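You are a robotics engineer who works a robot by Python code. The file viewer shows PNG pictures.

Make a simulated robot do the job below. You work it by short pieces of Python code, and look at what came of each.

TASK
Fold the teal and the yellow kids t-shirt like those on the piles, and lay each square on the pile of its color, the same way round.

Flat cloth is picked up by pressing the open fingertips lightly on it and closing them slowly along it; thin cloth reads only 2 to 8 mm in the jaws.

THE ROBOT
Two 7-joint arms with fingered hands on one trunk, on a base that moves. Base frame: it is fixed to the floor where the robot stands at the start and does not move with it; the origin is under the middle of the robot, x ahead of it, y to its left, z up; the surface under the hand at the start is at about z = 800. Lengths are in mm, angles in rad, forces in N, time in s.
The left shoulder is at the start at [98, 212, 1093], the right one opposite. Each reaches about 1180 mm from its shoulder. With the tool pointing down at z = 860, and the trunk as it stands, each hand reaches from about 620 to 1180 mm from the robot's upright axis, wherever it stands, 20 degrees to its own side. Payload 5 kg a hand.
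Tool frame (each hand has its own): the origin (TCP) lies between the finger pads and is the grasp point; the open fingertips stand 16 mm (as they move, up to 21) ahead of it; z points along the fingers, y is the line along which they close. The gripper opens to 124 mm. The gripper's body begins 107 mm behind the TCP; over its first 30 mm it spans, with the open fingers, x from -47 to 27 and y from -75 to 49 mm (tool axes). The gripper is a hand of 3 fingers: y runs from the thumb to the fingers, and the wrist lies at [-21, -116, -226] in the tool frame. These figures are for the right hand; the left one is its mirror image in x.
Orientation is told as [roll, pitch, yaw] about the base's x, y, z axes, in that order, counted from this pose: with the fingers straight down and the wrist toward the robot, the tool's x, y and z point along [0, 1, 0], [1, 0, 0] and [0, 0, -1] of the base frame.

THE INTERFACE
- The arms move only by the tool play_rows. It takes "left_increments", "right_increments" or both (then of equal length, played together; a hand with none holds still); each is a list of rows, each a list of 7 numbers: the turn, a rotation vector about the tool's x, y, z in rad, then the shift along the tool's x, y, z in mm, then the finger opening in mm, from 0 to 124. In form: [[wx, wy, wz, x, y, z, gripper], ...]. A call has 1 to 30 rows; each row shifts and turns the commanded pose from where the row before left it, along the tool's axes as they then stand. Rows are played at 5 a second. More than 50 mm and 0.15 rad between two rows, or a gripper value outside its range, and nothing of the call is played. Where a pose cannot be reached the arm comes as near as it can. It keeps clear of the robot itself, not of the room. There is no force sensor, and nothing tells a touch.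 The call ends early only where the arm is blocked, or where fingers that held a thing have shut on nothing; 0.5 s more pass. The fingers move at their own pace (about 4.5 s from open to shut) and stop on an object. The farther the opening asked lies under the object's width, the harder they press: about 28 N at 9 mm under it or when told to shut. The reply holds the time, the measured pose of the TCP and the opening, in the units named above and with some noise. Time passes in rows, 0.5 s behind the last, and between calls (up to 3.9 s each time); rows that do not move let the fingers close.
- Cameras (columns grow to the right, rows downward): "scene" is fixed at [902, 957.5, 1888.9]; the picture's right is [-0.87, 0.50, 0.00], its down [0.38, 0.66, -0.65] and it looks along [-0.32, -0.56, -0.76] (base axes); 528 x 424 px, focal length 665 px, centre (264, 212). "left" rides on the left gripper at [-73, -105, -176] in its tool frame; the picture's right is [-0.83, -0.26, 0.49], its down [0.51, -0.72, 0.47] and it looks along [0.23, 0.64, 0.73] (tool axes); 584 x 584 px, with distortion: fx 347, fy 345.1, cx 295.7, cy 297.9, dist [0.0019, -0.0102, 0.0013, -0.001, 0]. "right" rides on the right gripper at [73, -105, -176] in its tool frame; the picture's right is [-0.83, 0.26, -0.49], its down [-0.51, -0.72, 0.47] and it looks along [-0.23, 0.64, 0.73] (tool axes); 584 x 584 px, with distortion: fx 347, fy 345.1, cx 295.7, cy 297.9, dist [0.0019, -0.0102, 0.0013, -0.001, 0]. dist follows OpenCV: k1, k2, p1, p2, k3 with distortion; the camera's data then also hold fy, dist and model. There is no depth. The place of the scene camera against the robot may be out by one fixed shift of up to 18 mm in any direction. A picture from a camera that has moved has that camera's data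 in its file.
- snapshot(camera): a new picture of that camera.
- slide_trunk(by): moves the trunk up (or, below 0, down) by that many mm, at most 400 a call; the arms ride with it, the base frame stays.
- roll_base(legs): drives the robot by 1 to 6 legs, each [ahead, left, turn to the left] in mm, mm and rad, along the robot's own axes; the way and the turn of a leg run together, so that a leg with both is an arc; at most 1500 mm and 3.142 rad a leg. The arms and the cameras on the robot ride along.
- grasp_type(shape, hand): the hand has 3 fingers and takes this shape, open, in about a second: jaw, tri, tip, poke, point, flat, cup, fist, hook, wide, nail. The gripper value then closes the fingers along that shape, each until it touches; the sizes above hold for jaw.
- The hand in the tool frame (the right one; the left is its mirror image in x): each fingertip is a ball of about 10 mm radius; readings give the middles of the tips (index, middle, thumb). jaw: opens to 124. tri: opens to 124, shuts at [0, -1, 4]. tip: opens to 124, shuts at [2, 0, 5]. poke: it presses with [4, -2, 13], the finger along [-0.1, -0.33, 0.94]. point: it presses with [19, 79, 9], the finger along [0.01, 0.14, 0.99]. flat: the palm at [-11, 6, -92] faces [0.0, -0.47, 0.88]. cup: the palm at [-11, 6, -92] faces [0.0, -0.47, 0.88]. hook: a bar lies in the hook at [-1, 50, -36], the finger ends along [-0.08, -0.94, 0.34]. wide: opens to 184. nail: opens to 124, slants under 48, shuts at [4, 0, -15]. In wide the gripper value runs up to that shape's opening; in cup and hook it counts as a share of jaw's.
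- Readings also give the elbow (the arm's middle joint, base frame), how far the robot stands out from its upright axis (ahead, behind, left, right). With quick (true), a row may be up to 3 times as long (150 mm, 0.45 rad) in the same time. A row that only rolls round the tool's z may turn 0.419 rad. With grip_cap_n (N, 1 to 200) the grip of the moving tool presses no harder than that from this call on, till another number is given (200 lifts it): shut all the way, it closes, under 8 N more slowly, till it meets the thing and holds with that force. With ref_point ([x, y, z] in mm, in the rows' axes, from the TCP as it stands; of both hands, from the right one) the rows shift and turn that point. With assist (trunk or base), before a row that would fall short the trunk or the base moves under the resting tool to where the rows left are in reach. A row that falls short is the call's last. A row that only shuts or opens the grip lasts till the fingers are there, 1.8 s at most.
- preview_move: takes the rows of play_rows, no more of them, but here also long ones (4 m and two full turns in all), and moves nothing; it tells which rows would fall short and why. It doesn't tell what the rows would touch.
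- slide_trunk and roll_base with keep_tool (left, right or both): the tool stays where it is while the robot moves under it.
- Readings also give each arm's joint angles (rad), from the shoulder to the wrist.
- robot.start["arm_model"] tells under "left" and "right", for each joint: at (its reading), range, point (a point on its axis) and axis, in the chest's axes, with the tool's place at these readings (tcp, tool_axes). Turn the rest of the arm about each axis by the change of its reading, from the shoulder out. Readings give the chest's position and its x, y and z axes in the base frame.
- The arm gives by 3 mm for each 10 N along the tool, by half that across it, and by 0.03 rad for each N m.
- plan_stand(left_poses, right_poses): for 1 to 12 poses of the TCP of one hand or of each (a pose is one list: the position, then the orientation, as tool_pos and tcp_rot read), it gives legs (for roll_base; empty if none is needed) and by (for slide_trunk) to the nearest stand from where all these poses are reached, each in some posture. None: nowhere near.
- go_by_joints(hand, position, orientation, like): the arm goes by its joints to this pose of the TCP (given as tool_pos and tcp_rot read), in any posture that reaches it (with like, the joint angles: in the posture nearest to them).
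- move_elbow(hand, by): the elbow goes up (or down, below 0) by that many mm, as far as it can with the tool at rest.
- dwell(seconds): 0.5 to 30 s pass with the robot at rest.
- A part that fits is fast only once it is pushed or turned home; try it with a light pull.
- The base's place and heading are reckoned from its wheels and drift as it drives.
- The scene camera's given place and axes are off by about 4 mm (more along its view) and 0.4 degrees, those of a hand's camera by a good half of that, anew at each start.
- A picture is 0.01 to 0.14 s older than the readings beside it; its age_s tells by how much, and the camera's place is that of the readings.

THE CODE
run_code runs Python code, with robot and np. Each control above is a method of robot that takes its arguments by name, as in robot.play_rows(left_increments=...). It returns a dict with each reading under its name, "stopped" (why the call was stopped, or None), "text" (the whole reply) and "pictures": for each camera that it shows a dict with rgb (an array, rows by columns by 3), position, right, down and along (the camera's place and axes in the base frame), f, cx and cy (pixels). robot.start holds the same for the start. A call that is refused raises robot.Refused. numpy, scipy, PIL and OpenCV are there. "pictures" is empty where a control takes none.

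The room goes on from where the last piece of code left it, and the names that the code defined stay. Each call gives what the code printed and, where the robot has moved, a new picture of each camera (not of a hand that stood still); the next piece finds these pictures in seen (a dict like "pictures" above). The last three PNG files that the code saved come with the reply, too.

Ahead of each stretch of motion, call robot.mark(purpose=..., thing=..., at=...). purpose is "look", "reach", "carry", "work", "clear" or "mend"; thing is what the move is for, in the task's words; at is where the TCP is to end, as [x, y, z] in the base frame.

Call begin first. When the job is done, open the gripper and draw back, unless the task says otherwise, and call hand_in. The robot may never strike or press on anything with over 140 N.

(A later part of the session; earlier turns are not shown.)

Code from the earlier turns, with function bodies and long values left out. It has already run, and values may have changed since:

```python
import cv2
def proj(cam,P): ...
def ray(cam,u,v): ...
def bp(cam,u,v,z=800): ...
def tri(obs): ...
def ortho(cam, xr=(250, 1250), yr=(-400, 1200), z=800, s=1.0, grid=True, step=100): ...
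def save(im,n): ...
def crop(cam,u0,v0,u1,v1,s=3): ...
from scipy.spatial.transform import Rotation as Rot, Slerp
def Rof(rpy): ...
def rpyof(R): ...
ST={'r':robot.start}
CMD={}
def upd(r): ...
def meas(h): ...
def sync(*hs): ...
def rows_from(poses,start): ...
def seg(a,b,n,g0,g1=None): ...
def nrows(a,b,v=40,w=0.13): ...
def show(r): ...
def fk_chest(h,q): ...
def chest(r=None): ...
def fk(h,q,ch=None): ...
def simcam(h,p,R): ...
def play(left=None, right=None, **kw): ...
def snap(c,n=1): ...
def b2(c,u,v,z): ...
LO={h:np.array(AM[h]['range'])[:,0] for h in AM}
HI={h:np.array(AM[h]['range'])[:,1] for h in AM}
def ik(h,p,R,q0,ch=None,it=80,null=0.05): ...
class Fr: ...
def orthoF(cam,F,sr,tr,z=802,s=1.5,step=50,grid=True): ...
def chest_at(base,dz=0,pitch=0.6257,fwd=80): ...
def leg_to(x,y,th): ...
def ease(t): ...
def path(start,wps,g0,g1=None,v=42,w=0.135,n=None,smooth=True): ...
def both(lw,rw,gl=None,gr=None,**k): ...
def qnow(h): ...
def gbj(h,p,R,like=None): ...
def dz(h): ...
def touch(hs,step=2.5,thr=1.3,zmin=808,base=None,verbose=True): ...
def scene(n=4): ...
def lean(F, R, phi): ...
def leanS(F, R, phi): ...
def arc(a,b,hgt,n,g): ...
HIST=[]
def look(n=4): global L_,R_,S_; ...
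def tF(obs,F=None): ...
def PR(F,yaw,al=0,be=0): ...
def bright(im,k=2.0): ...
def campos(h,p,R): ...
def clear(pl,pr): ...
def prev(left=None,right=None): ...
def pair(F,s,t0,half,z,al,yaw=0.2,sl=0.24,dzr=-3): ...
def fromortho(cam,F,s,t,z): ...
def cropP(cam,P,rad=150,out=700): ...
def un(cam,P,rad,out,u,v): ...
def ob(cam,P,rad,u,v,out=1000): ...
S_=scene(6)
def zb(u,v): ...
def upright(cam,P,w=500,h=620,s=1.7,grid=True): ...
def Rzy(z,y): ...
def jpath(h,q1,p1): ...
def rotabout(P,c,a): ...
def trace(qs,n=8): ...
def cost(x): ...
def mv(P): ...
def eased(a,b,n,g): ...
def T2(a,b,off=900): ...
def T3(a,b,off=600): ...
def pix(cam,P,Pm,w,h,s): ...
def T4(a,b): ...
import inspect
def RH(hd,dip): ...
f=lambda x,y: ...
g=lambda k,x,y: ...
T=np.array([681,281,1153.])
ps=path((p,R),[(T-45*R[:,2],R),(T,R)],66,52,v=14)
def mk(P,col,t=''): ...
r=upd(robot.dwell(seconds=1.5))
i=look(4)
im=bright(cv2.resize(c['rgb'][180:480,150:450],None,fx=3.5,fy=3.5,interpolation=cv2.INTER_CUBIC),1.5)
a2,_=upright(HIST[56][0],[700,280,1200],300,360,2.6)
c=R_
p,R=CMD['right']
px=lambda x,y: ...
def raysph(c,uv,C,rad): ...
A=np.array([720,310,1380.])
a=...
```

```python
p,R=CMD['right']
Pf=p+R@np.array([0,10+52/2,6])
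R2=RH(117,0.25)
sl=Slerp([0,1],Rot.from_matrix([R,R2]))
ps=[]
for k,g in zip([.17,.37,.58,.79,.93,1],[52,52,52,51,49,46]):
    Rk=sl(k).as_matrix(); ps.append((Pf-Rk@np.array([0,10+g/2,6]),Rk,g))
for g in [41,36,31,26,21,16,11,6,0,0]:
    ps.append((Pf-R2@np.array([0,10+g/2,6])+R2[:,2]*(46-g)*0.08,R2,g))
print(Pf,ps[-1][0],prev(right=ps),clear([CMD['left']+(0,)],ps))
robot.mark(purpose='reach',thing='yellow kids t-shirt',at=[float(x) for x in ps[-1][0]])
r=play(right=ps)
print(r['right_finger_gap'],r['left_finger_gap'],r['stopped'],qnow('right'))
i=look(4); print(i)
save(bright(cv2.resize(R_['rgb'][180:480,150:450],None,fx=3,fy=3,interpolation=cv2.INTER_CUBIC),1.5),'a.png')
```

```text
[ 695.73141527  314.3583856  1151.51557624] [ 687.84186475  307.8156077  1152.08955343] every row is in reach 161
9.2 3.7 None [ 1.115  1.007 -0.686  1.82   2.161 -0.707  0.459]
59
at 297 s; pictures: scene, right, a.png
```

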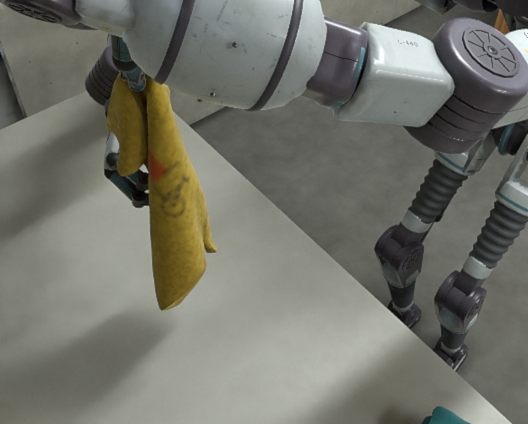

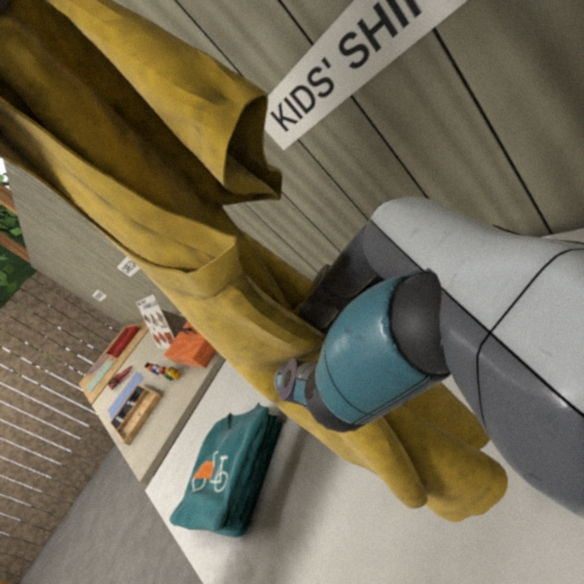

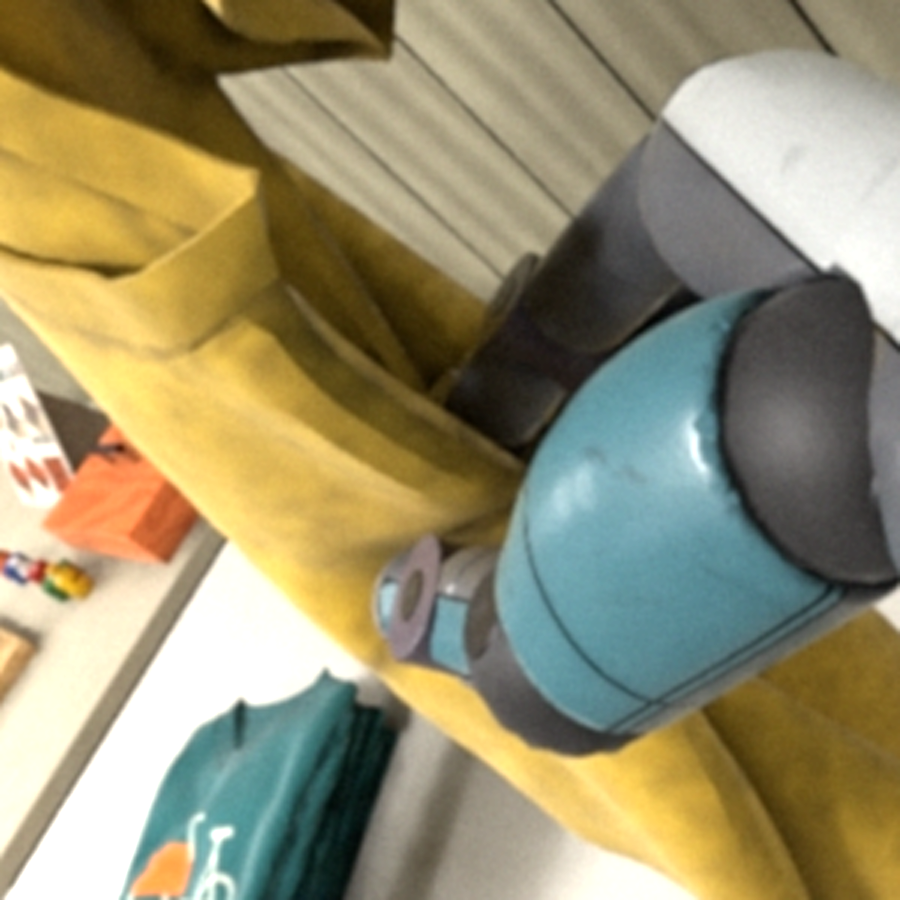

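```python
p,R=CMD['right']
r=play(right=[(p,R,0)]*2)
print(r['right_finger_gap'],r['left_finger_gap'],r['stopped'])
print(r['text'])
```

```text
6.7 3.7 None
clock: 297.7
left_tool_pos: [720.1, 310.4, 1379.2]
left_tcp_rot: [0.0, -0.053, -2.202]
left_finger_gap: 3.7
left_shape: jaw
left_fingertips: [[-6.3, 11.8, 4.7], [14.5, 8.8, 3.2], [0.7, -4.3, 1.3]]
left_joint angles: [2.22, -0.04, -1.239, 0.661, 2.243, -1.958, -1.396]
left_elbow: [438.0, 564.9, 1428.0]
right_tool_pos: [688.1, 307.3, 1151.4]
right_tcp_rot: [1.318, 0.002, 0.475]
right_finger_gap: 6.7
right_shape: jaw
right_fingertips: [[6.9, 12.2, 4.4], [-15.0, 11.0, 3.9], [0.3, -8.3, 0.6]]
right_joint angles: [1.115, 1.007, -0.686, 1.82, 2.161, -0.707, 0.457]
right_elbow: [364.0, -236.0, 1106.2]
right joints allow a turn about the tool's z of: [2.967, -2.618]
trunk travel left (down, up): [-482.0, 82.0]
robot x, y, heading: [-30.6, 293.7, 0.226]
stands out: [910.0, 260.0, 280.0, 700.0]
chest position: [10.4, 302.3, 1299.9]
chest axes: [[0.9028, 0.2091, -0.3757], [-0.2257, 0.9742, 0.0], [0.3661, 0.0848, 0.9267]]
at 298 s; pictures: scene
```

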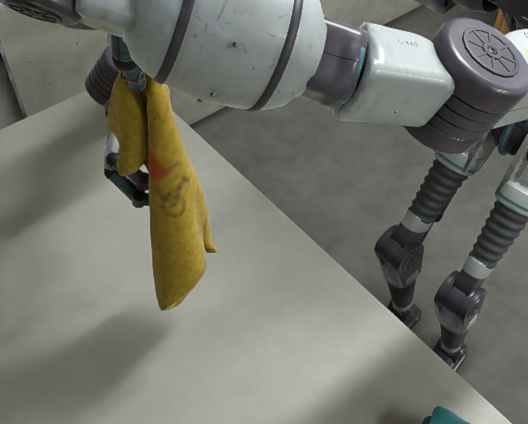

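```python
for n in ['TF','TF2','PF','QF']:
    F=globals()[n]; print(n,F.o,F.u)
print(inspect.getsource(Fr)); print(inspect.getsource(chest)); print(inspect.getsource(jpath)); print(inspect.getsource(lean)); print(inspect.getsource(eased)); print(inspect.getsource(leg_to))
print(LO,HI)
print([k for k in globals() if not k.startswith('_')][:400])
```

```text
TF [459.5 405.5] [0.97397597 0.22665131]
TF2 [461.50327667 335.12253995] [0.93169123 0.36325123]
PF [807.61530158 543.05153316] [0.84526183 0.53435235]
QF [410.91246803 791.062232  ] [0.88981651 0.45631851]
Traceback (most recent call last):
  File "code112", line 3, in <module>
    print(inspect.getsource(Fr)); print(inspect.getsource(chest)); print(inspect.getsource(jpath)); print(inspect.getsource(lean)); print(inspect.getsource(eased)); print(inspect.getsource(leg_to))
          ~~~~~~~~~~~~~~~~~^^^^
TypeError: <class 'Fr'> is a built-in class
at 298 s; pictures: none, as the robot has not moved
```

```python
YF=Fr([530,325],np.radians(21))
def hold(F,s,half,z,al,sl=0.08,t0=0):
    return (F.w(s,t0+half,z),lean(F,PR(F,0,al),sl)),(F.w(s,t0-half,z),lean(F,PR(F,0,al),-sl))
hl,hr=hold(YF,330,122,1300,-0.05)
L0p,L0R=CMD['left']; R0p,R0R=CMD['right']
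n=26; pl=[];pr=[]
d0=R0p-L0p; d1=hr[0]-hl[0]
slL=Slerp([0,1],Rot.from_matrix([L0R,hl[1]])); slR=Slerp([0,1],Rot.from_matrix([R0R,hr[1]]))
ax=np.cross(d0,d1); ang=np.arctan2(np.linalg.norm(ax),d0@d1); ax/=np.linalg.norm(ax)
for k in range(1,n+1):
    t=k/n; e=0.5*ease(t)+0.5*t
    pL=L0p+(hl[0]-L0p)*e
    d=Rot.from_rotvec(ax*ang*e).apply(d0/np.linalg.norm(d0))*(np.linalg.norm(d0)*(1-e)+np.linalg.norm(d1)*e-14*np.sin(np.pi*e))
    pl.append((pL,slL(e).as_matrix(),0)); pr.append((pL+d,slR(e).as_matrix(),0))
print(np.round([rpyof(x[1])[2] for x in pl],2))
rr=np.array(rows_from(pl,CMD['left'])); print(np.linalg.norm(rr[:,:3],axis=1).max(),np.linalg.norm(rr[:,3:6],axis=1).max())
print(prev(pl,pr),clear(pl,pr))
lay=[hold(YF,s,122,z,al) for s,z,al in [(440,1240,-.1),(420,1195,-.12),(330,1100,-.25),(200,975,-.4),(100,880,-.5),(35,826,-.55)]]
ll=path(hl,[a[0] for a in lay],0); lr=path(hr,[a[1] for a in lay],0,n=len(ll))
print(len(ll),len(lr)); print(prev(pl+ll,pr+lr))
```

```text
[-2.15 -2.08 -2.   -1.92 -1.83 -1.73 -1.63 -1.51 -1.4  -1.28 -1.16 -1.04 -0.91 -0.79 -0.67 -0.55 -0.43 -0.31 -0.2  -0.1  -0.    0.09  0.18  0.25  0.32  0.37]
0.1232670372165419 12.975780860359464
every row is in reach 74
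23 23
every row is in reach (every 2. row)
at 298 s; pictures: scene
```

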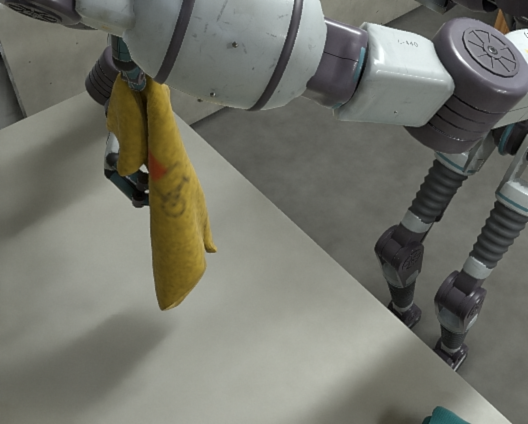

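```python
hl,hr=hold(YF,330,114,1300,-0.05,sl=0.1)
n=24; pl=[];pr=[]
d0=R0p-L0p; d1=hr[0]-hl[0]
slL=Slerp([0,1],Rot.from_matrix([L0R,hl[1]])); slR=Slerp([0,1],Rot.from_matrix([R0R,hr[1]]))
ax=np.cross(d0,d1); ang=np.arctan2(np.linalg.norm(ax),d0@d1); ax/=np.linalg.norm(ax)
for k in range(1,n+1):
    t=k/n; e=0.5*ease(t)+0.5*t
    pL=L0p+(hl[0]-L0p)*e
    d=Rot.from_rotvec(ax*ang*e).apply(d0/np.linalg.norm(d0))*(np.linalg.norm(d0)*(1-e)+np.linalg.norm(d1)*e-10*np.sin(np.pi*e))
    pl.append((pL,slL(e).as_matrix(),0)); pr.append((pL+d,slR(e).as_matrix(),0))
t=prev(pl,pr); print(t,clear(pl,pr))
if t.startswith('every') and clear(pl,pr)>50:
    robot.mark(purpose='carry',thing='yellow kids t-shirt',at=[float(x) for x in hl[0]])
    r=play(pl,pr); show(r)
    i=look(3); print(i)
    save(cv2.resize(S_['rgb'],None,fx=2,fy=2,interpolation=cv2.INTER_CUBIC),'a.png')
```

```text
every row is in reach 65
t 303.0 stopped None base [-30.6, 293.7, 0.226] chest [10.1, 302.2, 1300.0]
left [798.5, 549.5, 1298.9] [-0.098, -0.051, 0.368] gap 3.7 q [2.417, 0.534, -1.785, 1.508, 1.367, -1.239, 1.199] el [310.9, 808.1, 1477.0]
right [878.8, 337.3, 1299.7] [0.098, -0.052, 0.363] gap 5.2 q [1.993, 0.637, -1.134, 1.403, 1.197, -1.398, 0.609] el [527.1, -59.8, 1322.8]
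60
at 305 s; pictures: scene, right, left, a.png
```

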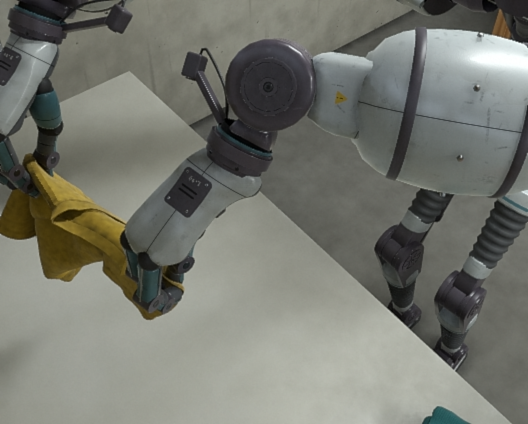

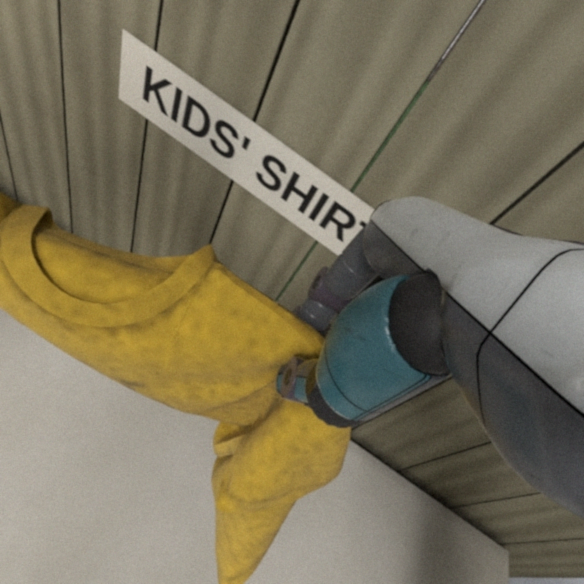

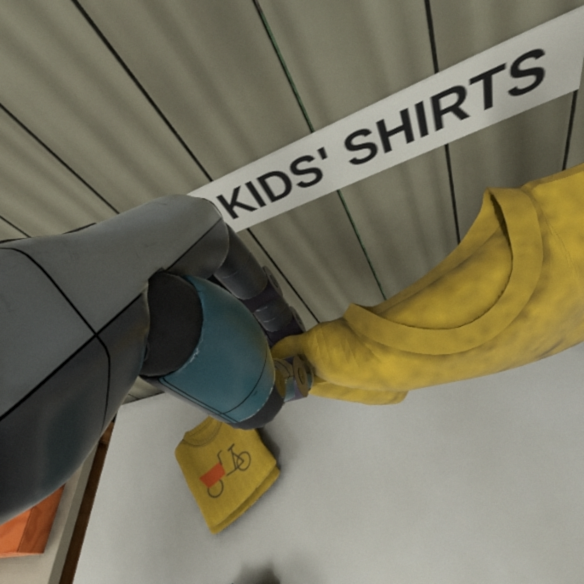

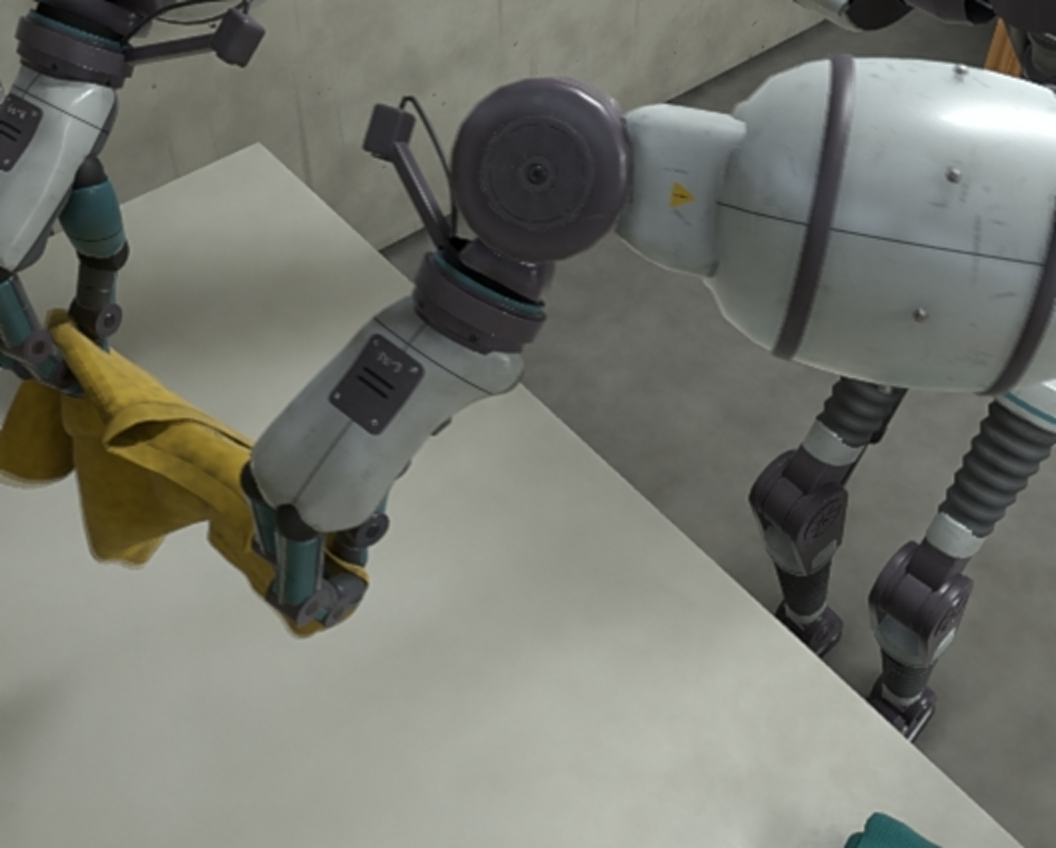

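```python
print('L',YF.l(CMD['left'][0]),'R',YF.l(CMD['right'][0]))
print('N1',tF([(R_,210,245),(L_,488,190)],YF)); print('N2',tF([(R_,45,210),(L_,352,305)],YF))
print('frontneck',tF([(R_,103,310),(L_,476,328)],YF))
a,_=upright(S_,YF.w(330,0,1100),700,600,1.5); save(a,'a.png')
b=np.hstack([orthoF(L_,YF,(150,520),(-300,300),z=1200,s=1.4),orthoF(R_,YF,(150,520),(-300,300),z=1200,s=1.4)]); save(b,'b.png')
```

```text
L [330. 114.] R [ 330. -114.]
N1 (array([ 363.6,  -33.3, 1325.6]), array([0.5, 0.5]))
N2 (array([ 358.3,   63.4, 1293.5]), array([0.1, 0.1]))
frontneck (array([ 320.2,    4.7, 1275.4]), array([3.6, 3.6]))
at 305 s; pictures: a.png, b.png
```

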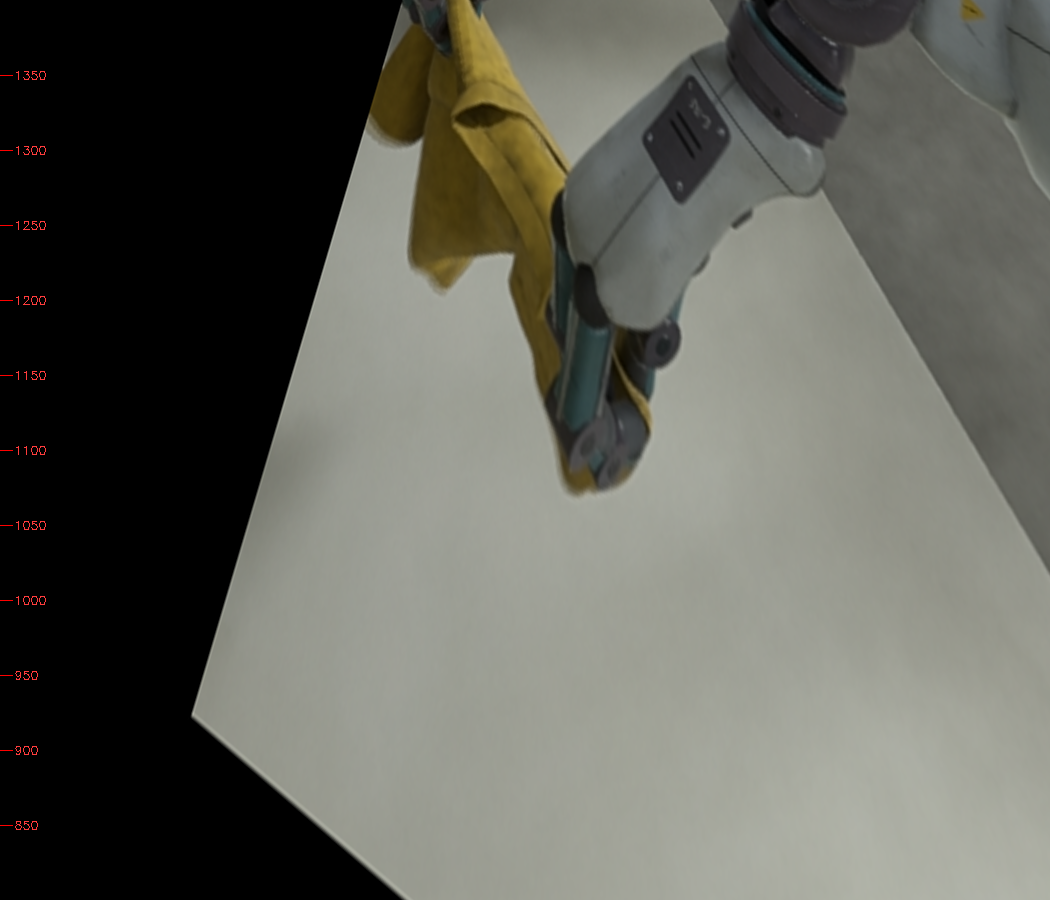

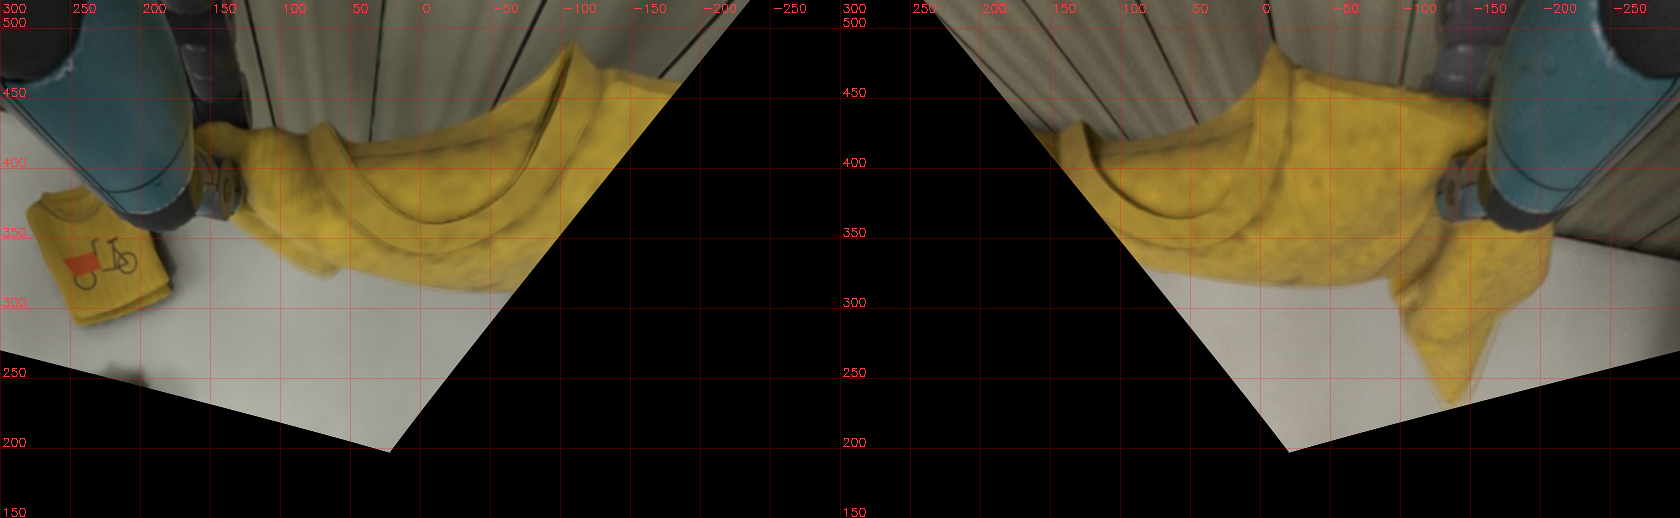

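```python
def hold2(s,z,al,ds,dzz,half=114,sl=0.1):
    return (YF.w(s,half,z),lean(YF,PR(YF,0,al),sl)),(YF.w(s+ds,-half,z+dzz),lean(YF,PR(YF,0,al),-sl))
out=[hold2(*a) for a in [(410,1285,-.05,0,-15),(478,1255,-.08,0,-28)]]
lay=[hold2(*a) for a in [(462,1215,-.1,0,-30),(370,1128,-.16,2,-30),(255,1025,-.26,5,-28),(150,932,-.38,12,-24),(65,862,-.5,24,-12),(12,834,-.55,29,-3)]]
ol,orr=both([a[0] for a in out],[a[1] for a in out],v=30)
ll=path(out[-1][0],[a[0] for a in lay],0,v=32); lr=path(out[-1][1],[a[1] for a in lay],0,n=len(ll))
pl=ol+ll; pr=orr+lr
t=prev(pl,pr); print(len(pl),len(pr),t,clear(pl,pr))
if t.startswith('every') and clear(pl,pr)>50:
    robot.mark(purpose='carry',thing='yellow kids t-shirt',at=[float(x) for x in pl[-1][0]])
    r=play(pl,pr); show(r)
    i=look(3); print(i)
    save(orthoF(S_,YF,(-100,600),(-380,380),s=1.3),'a.png')
    save(np.hstack([orthoF(L_,YF,(-100,600),(-380,380),s=1.1),orthoF(R_,YF,(-100,600),(-380,380),s=1.1)]),'b.png')
```

```text
26 26 every row is in reach 54
t 312.9 stopped None base [-30.5, 293.7, 0.226] chest [11.1, 302.6, 1300.2]
left [500.6, 435.6, 832.5] [-0.117, -0.546, 0.428] gap 3.7 q [1.593, 0.503, -2.129, 2.239, -0.211, -1.874, 2.169] el [323.0, 800.9, 1122.1]
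right [609.8, 233.3, 830.6] [0.117, -0.548, 0.309] gap 0.0 q [0.855, 1.126, -1.196, 2.208, -0.456, -0.869, 1.684] el [286.1, -280.0, 1087.9]
61
at 314 s; pictures: scene, right, left, a.png, b.png
```

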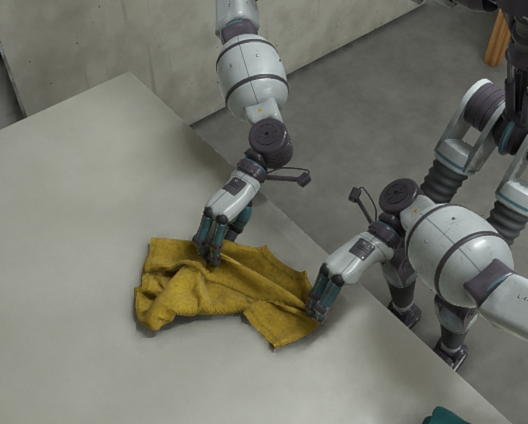

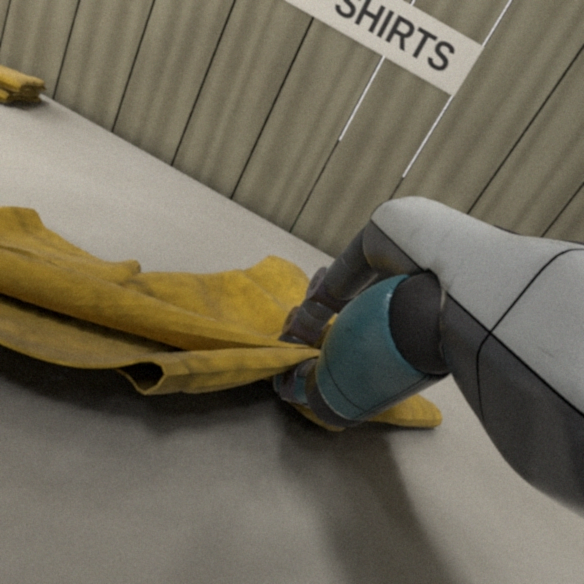

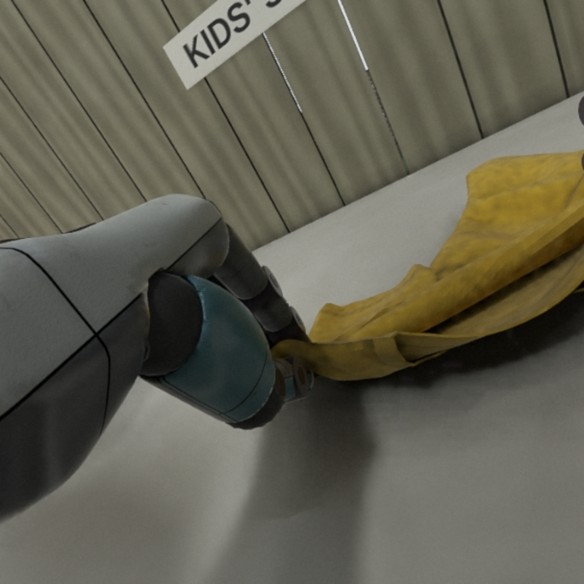

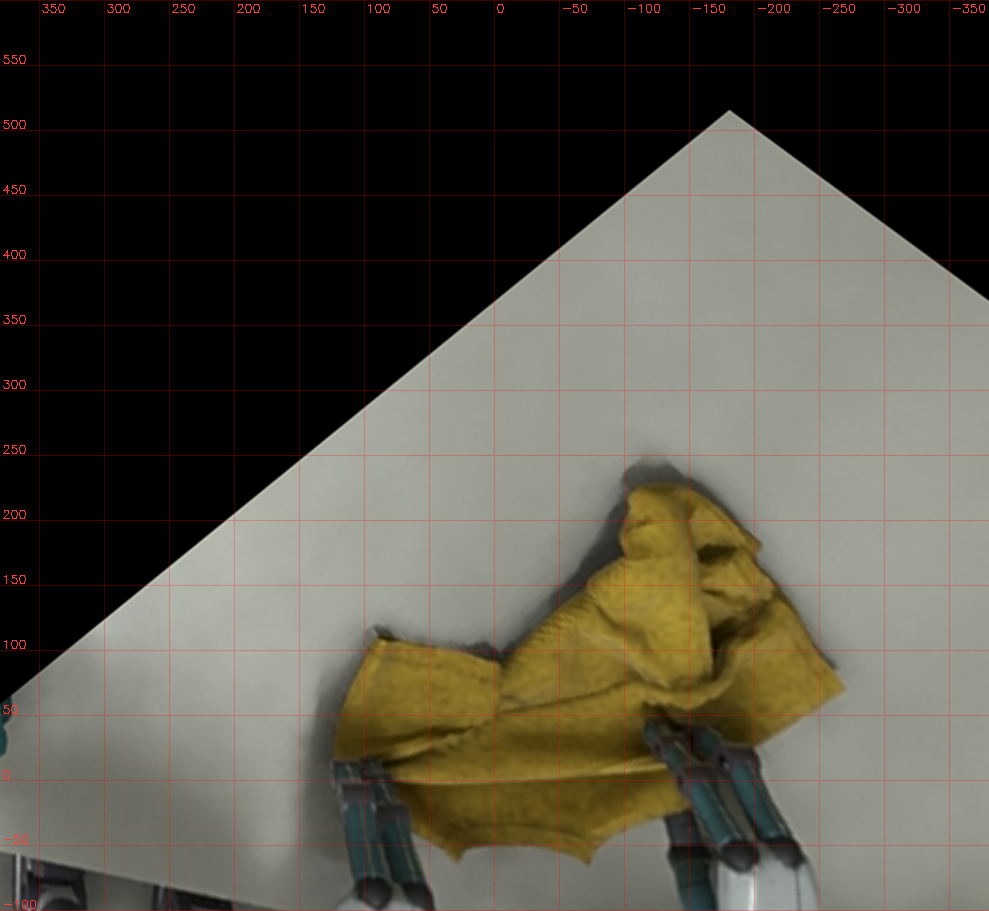

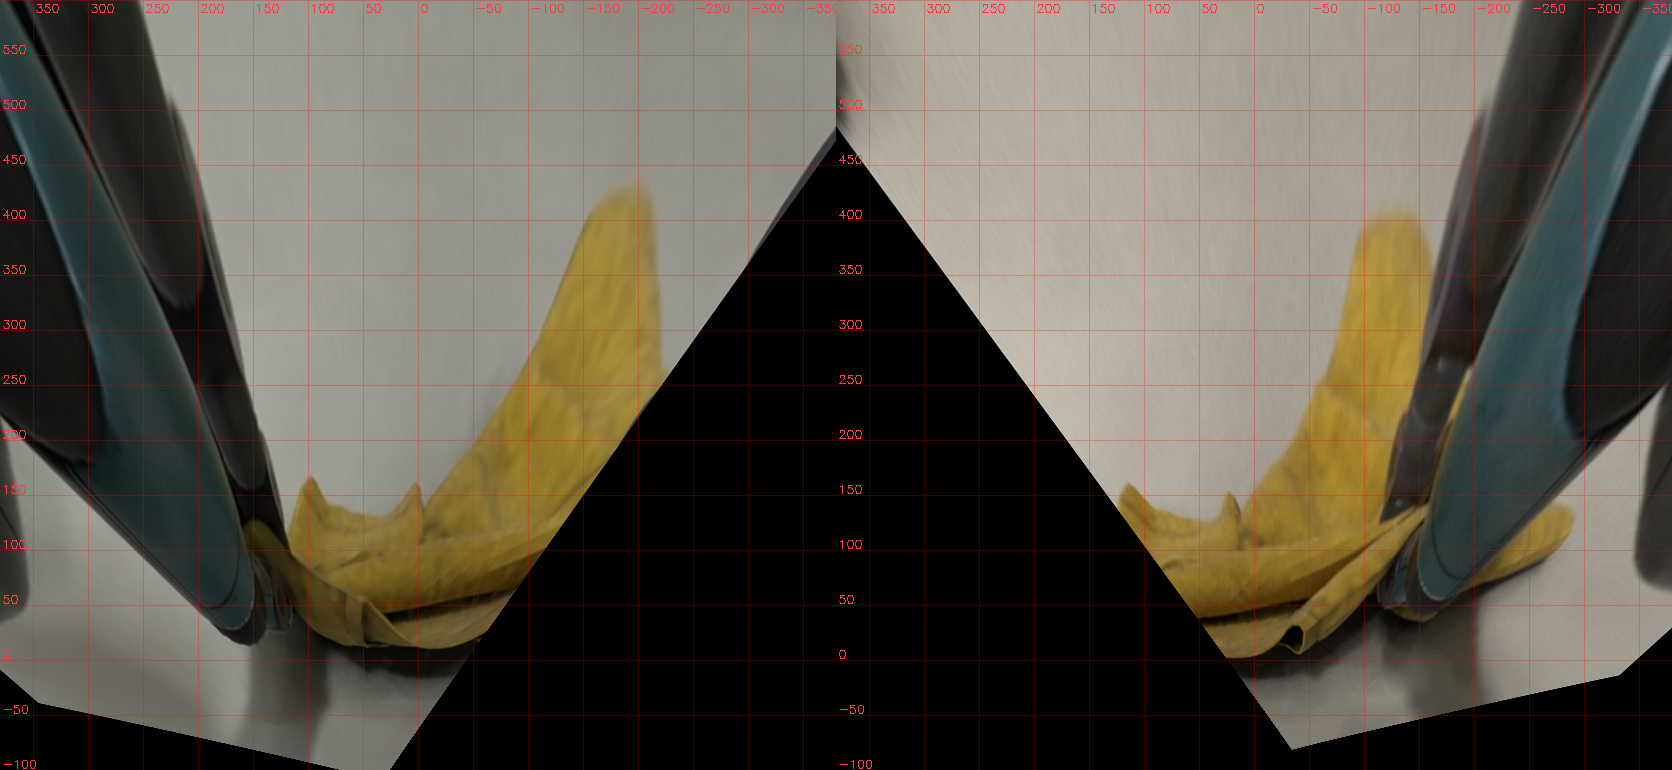

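```python
i=look(6); print(i)
a,_=cropP(S_,YF.w(80,-80,810),rad=230,out=1100); save(bright(a,1.4),'a.png')
save(bright(cv2.resize(R_['rgb'][190:470,100:460],None,fx=3.5,fy=3.5,interpolation=cv2.INTER_CUBIC),1.6),'b.png')
a,_=cropP(HIST[60][0],YF.w(330,-80,1250),rad=130,out=900); save(bright(a,1.6),'c.png')
print(ST['r']['right_fingertips'])
```

```text
62
[[8.7, 12.0, 6.1], [-16.9, 6.9, 2.7], [0.9, -7.5, 1.3]]
at 314 s; pictures: a.png, b.png, c.png
```

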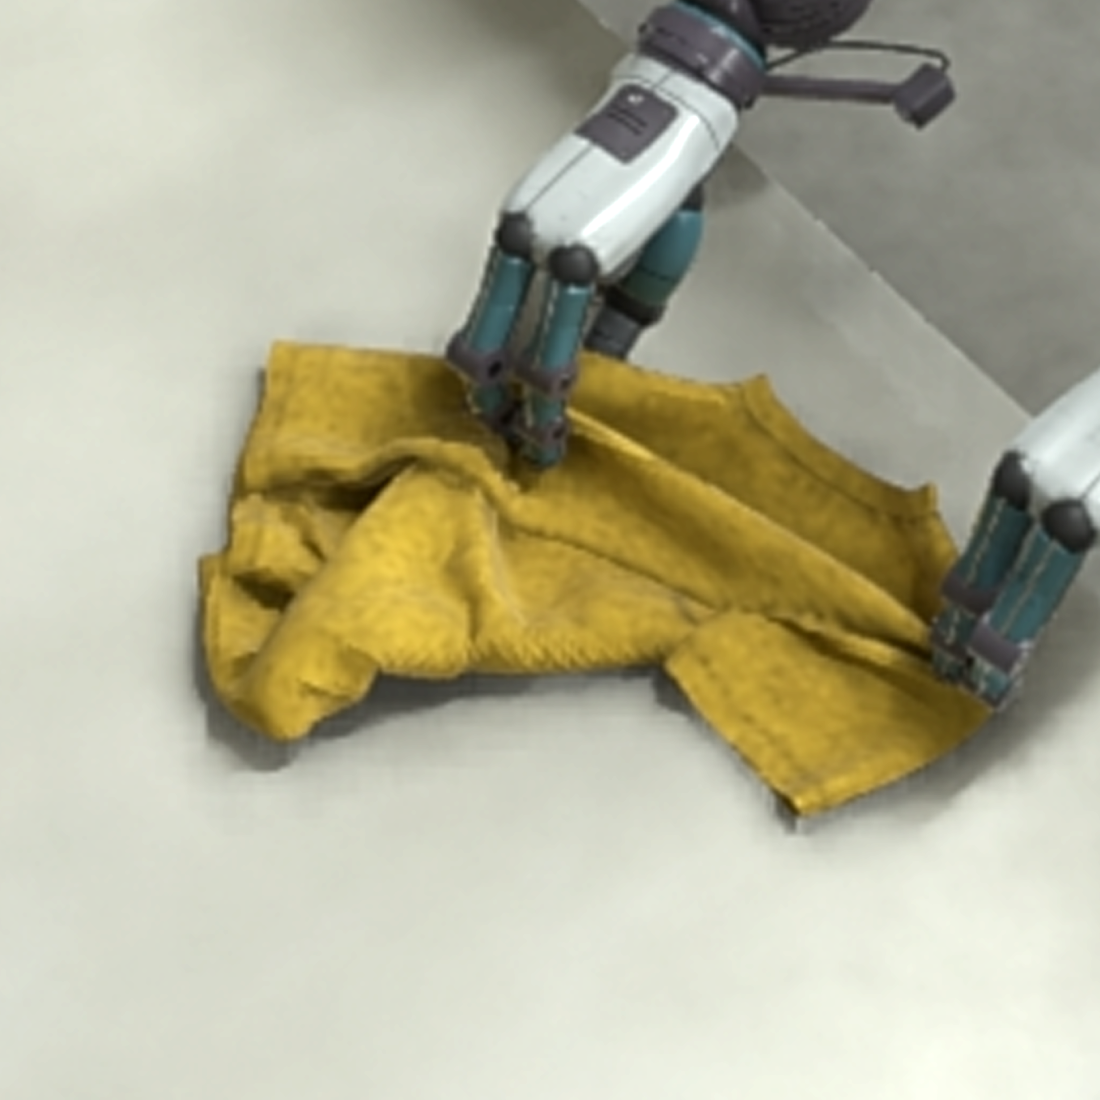

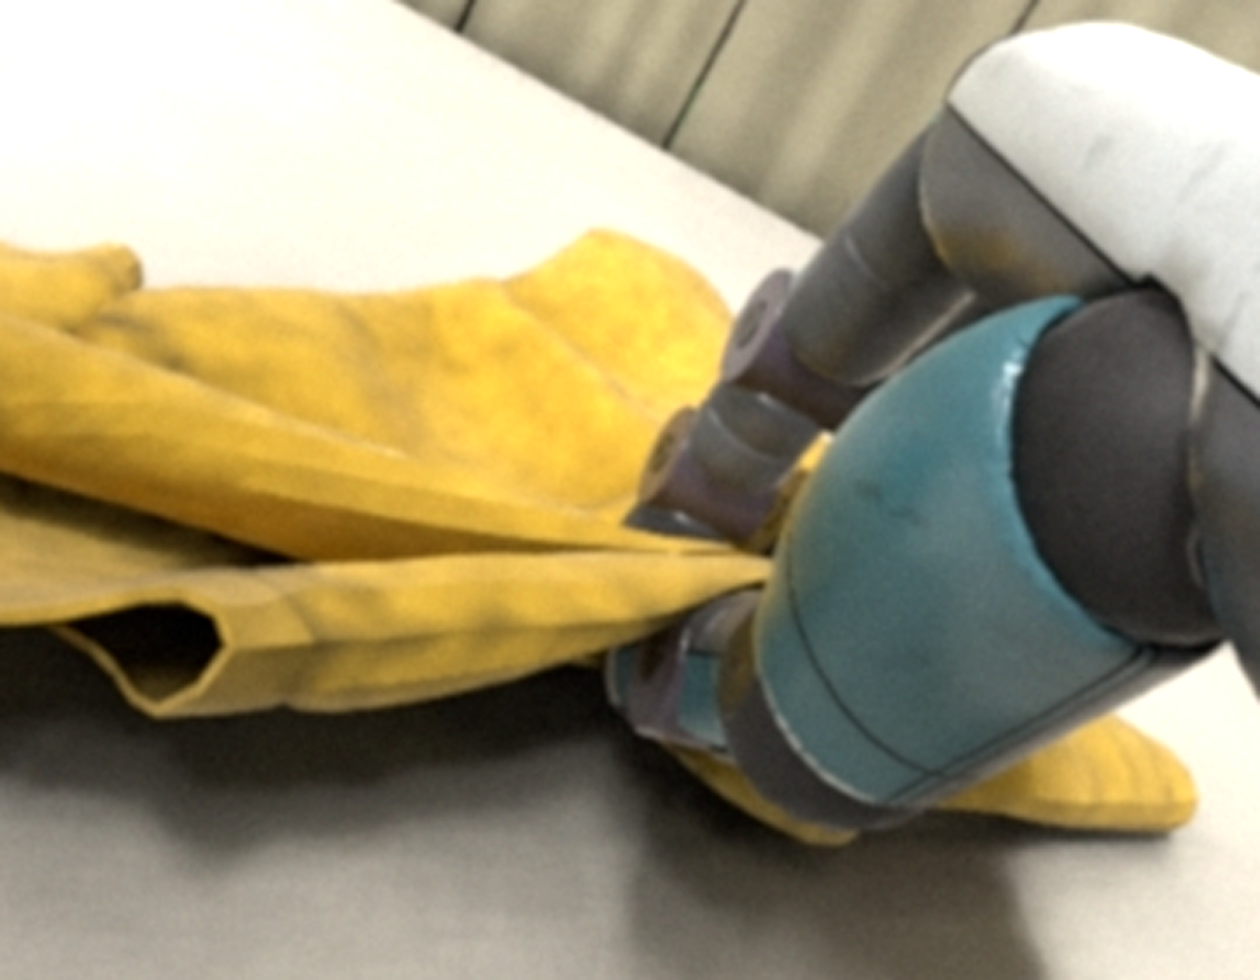

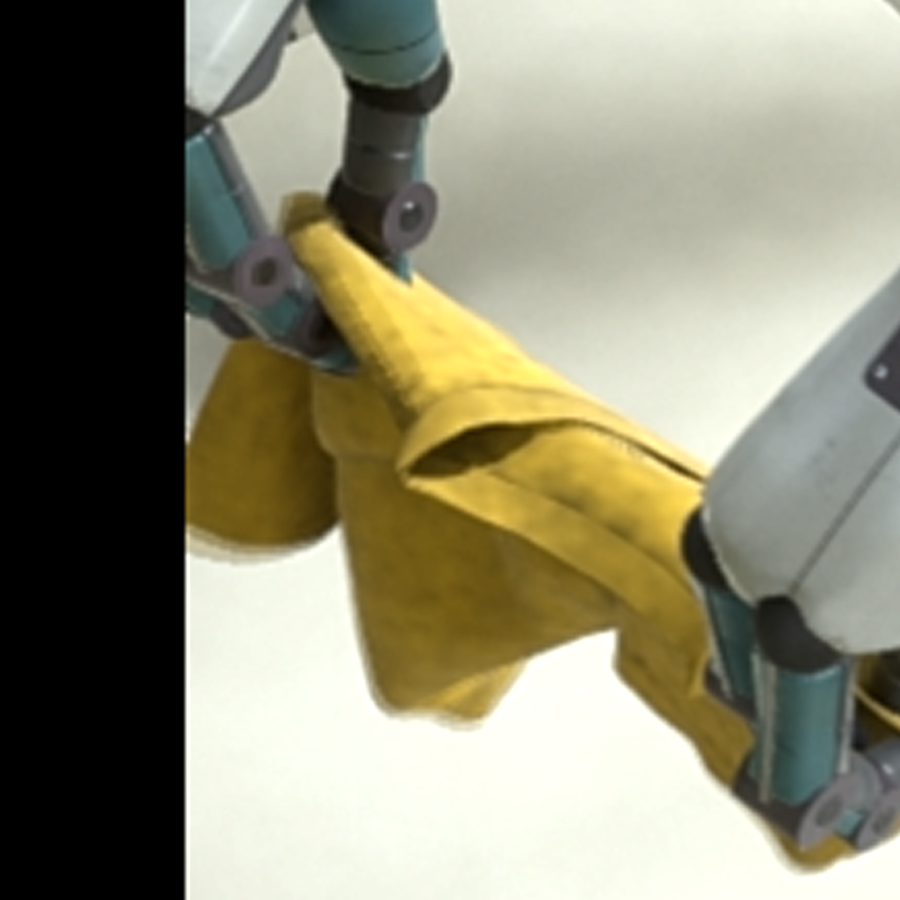

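```python
p,R=CMD['right']
robot.mark(purpose='mend',thing='yellow kids t-shirt',at=[float(x) for x in p])
# thumb stays where it is, fingers lift off
ps=[(p+R[:,1]*g/2*0.7,R,g) for g in [6,12,18,24,30,30]]
r=play(right=ps); print(r['right_finger_gap'],r['left_finger_gap'],r['stopped'],dz('right'))
i=look(5); print(i)
a,_=cropP(S_,YF.w(60,-80,810),rad=200,out=1100); save(bright(a,1.4),'a.png')
save(bright(cv2.resize(R_['rgb'][190:470,100:460],None,fx=3.5,fy=3.5,interpolation=cv2.INTER_CUBIC),1.6),'b.png')
```

```text
28.9 3.7 None -0.7607976841981099
63
at 316 s; pictures: scene, right, a.png, b.png
```

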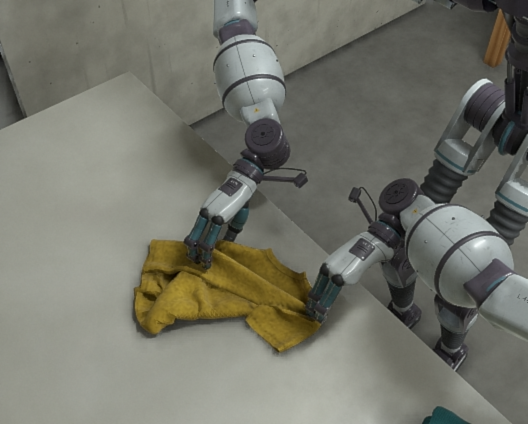

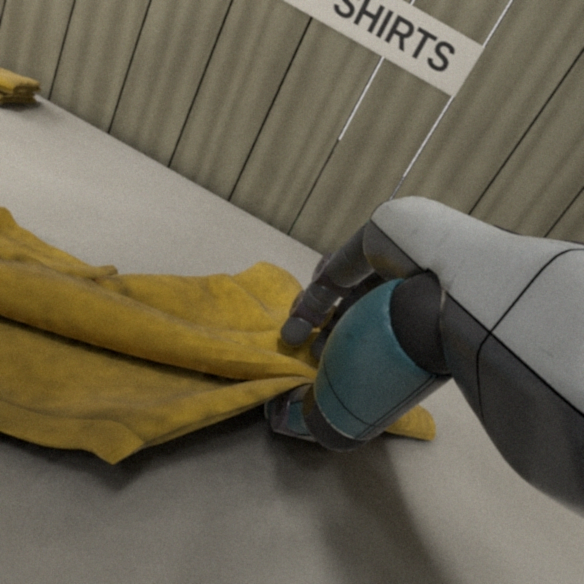

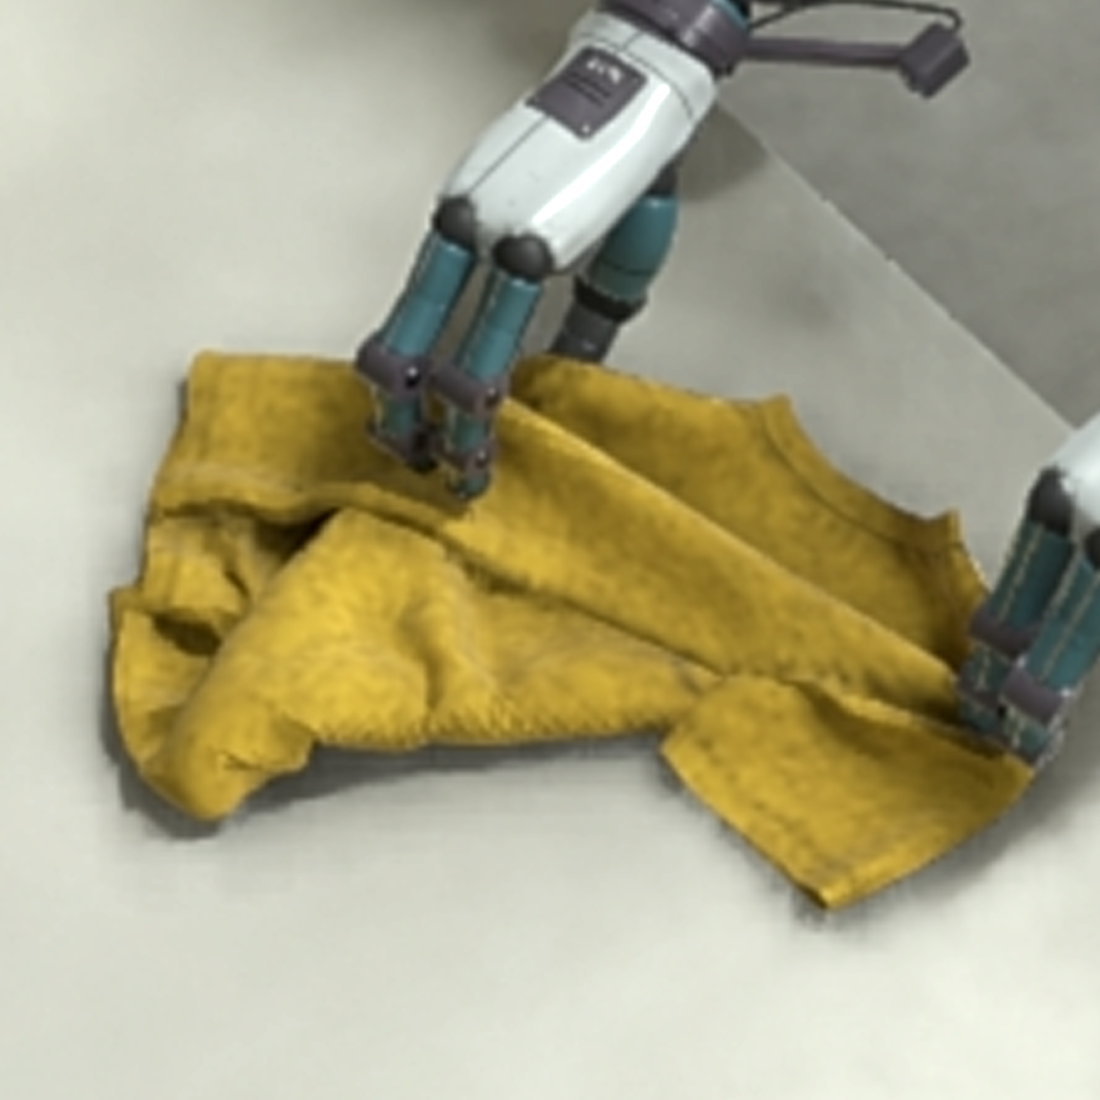

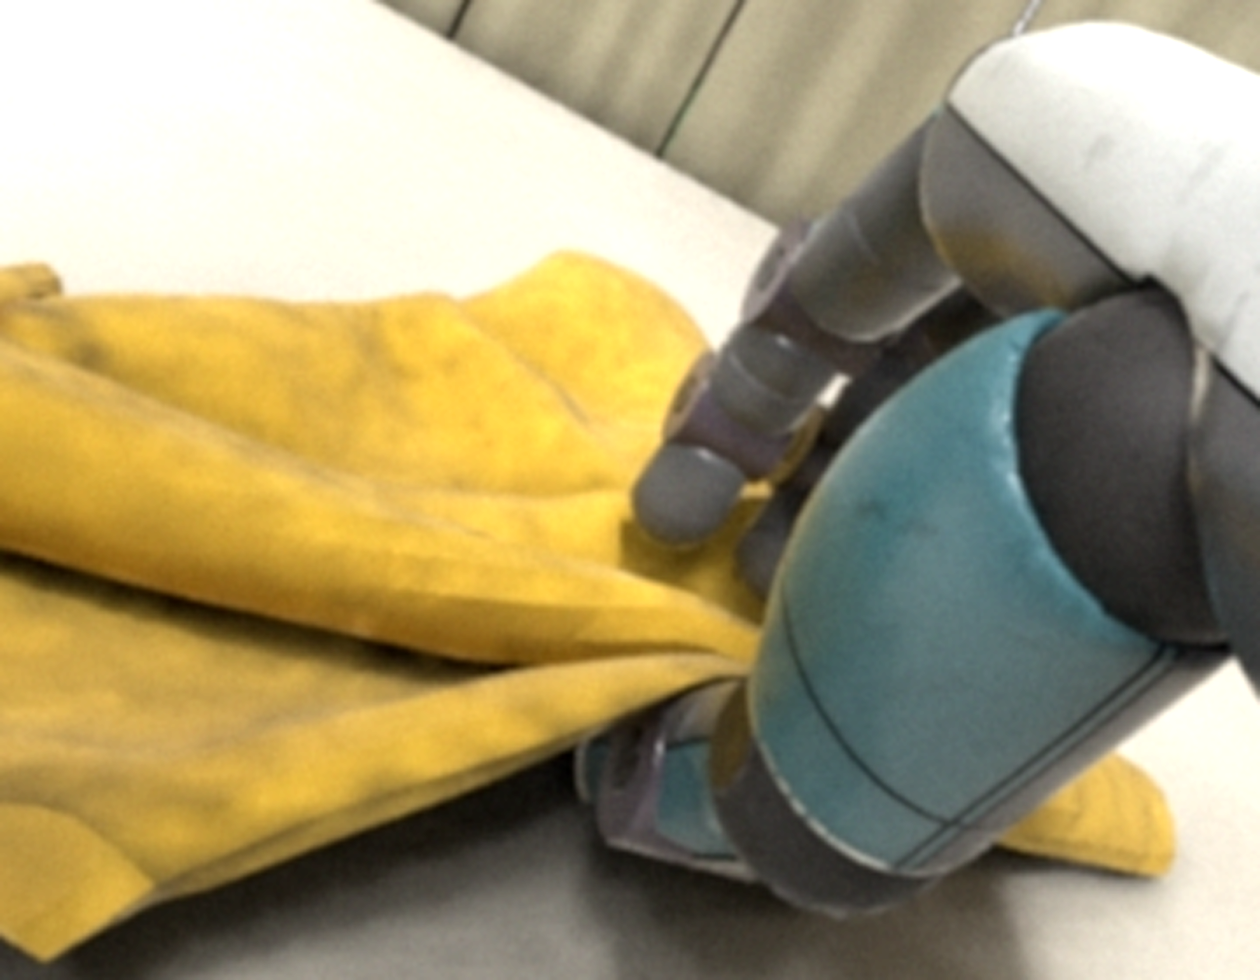

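```python
def cpix(cam,M): 
    Mi=cv2.invertAffineTransform(M); return lambda x,y:(cam,*(Mi@np.array([x,y,1.])))
a,M=cropP(S_,YF.w(60,-80,810),rad=200,out=1100); fs=cpix(S_,M)
fr=lambda x,y:(R_,100+x/3.5-.36,190+y/3.5-.36)
def curve_tri(o1,pts2):
    best=None
    for (a,b) in zip(pts2[:-1],pts2[1:]):
        for t in np.linspace(0,1,30):
            o2=(a[0],a[1]+(b[1]-a[1])*t,a[2]+(b[2]-a[2])*t)
            P,e=tri([o1,o2])
            if best is None or e[0]<best[1]: best=(P,e[0])
    return np.r_[YF.l(best[0]),best[0][2]].round(1),round(best[1],1)
print('N1',tF([fs(787,397),fr(45,958)],YF))
edge=[fs(*q) for q in [(765,403),(700,395),(630,375),(550,355),(500,360),(350,360),(200,352)]]
for q in [(150,895),(300,845),(450,790),(600,730),(700,680)]: print('edge',curve_tri(fr(*q),edge))
ridge=[fs(*q) for q in [(950,670),(800,580),(650,485),(510,402),(450,370)]]
for q in [(0,480),(200,540),(400,590),(600,620),(720,635)]: print('ridge',curve_tri(fr(*q),ridge))
p,R=CMD['right']; print(YF.l(p),p[2]); 
for tp in ST['r']['right_fingertips']: w=p+R@np.array(tp); print(YF.l(w),w[2])
save(np.hstack([bright(orthoF(S_,YF,(-70,130),(-260,40),z=825,s=3,step=20),1.4),bright(orthoF(R_,YF,(-70,130),(-260,40),z=825,s=3,step=20),1.4)]),'a.png')
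```

```text
N1 (array([-46.2, -46.1, 830.7]), array([1.1, 1.1]))
edge (array([-36.1, -52.9, 831.5]), 0.1)
edge (array([-26.4, -64.8, 834.6]), 0.1)
edge (array([-16.2, -78.3, 840. ]), 0.2)
edge (array([ -4.8, -93.8, 847.6]), 0.1)
edge (array([   4.9, -105.3,  854. ]), 0.1)
ridge (array([ 20.3, -10.5, 830.5]), 0.2)
ridge (array([ 22.2, -37.5, 832.6]), 0.4)
ridge (array([ 25.3, -66.1, 835.9]), 0.5)
ridge (array([ 30. , -95.3, 841.4]), 0.3)
ridge (array([  33.6, -114.7,  845.5]), 0.1)
[  49.95150748 -114.54790734] 836.4607976841982
[  73.4492682  -106.49238009] 844.3210599000399
[  73.85877168 -131.17020253] 843.8656623840974
[  29.87661882 -112.85074265] 819.5457606643802
at 316 s; pictures: a.png
```

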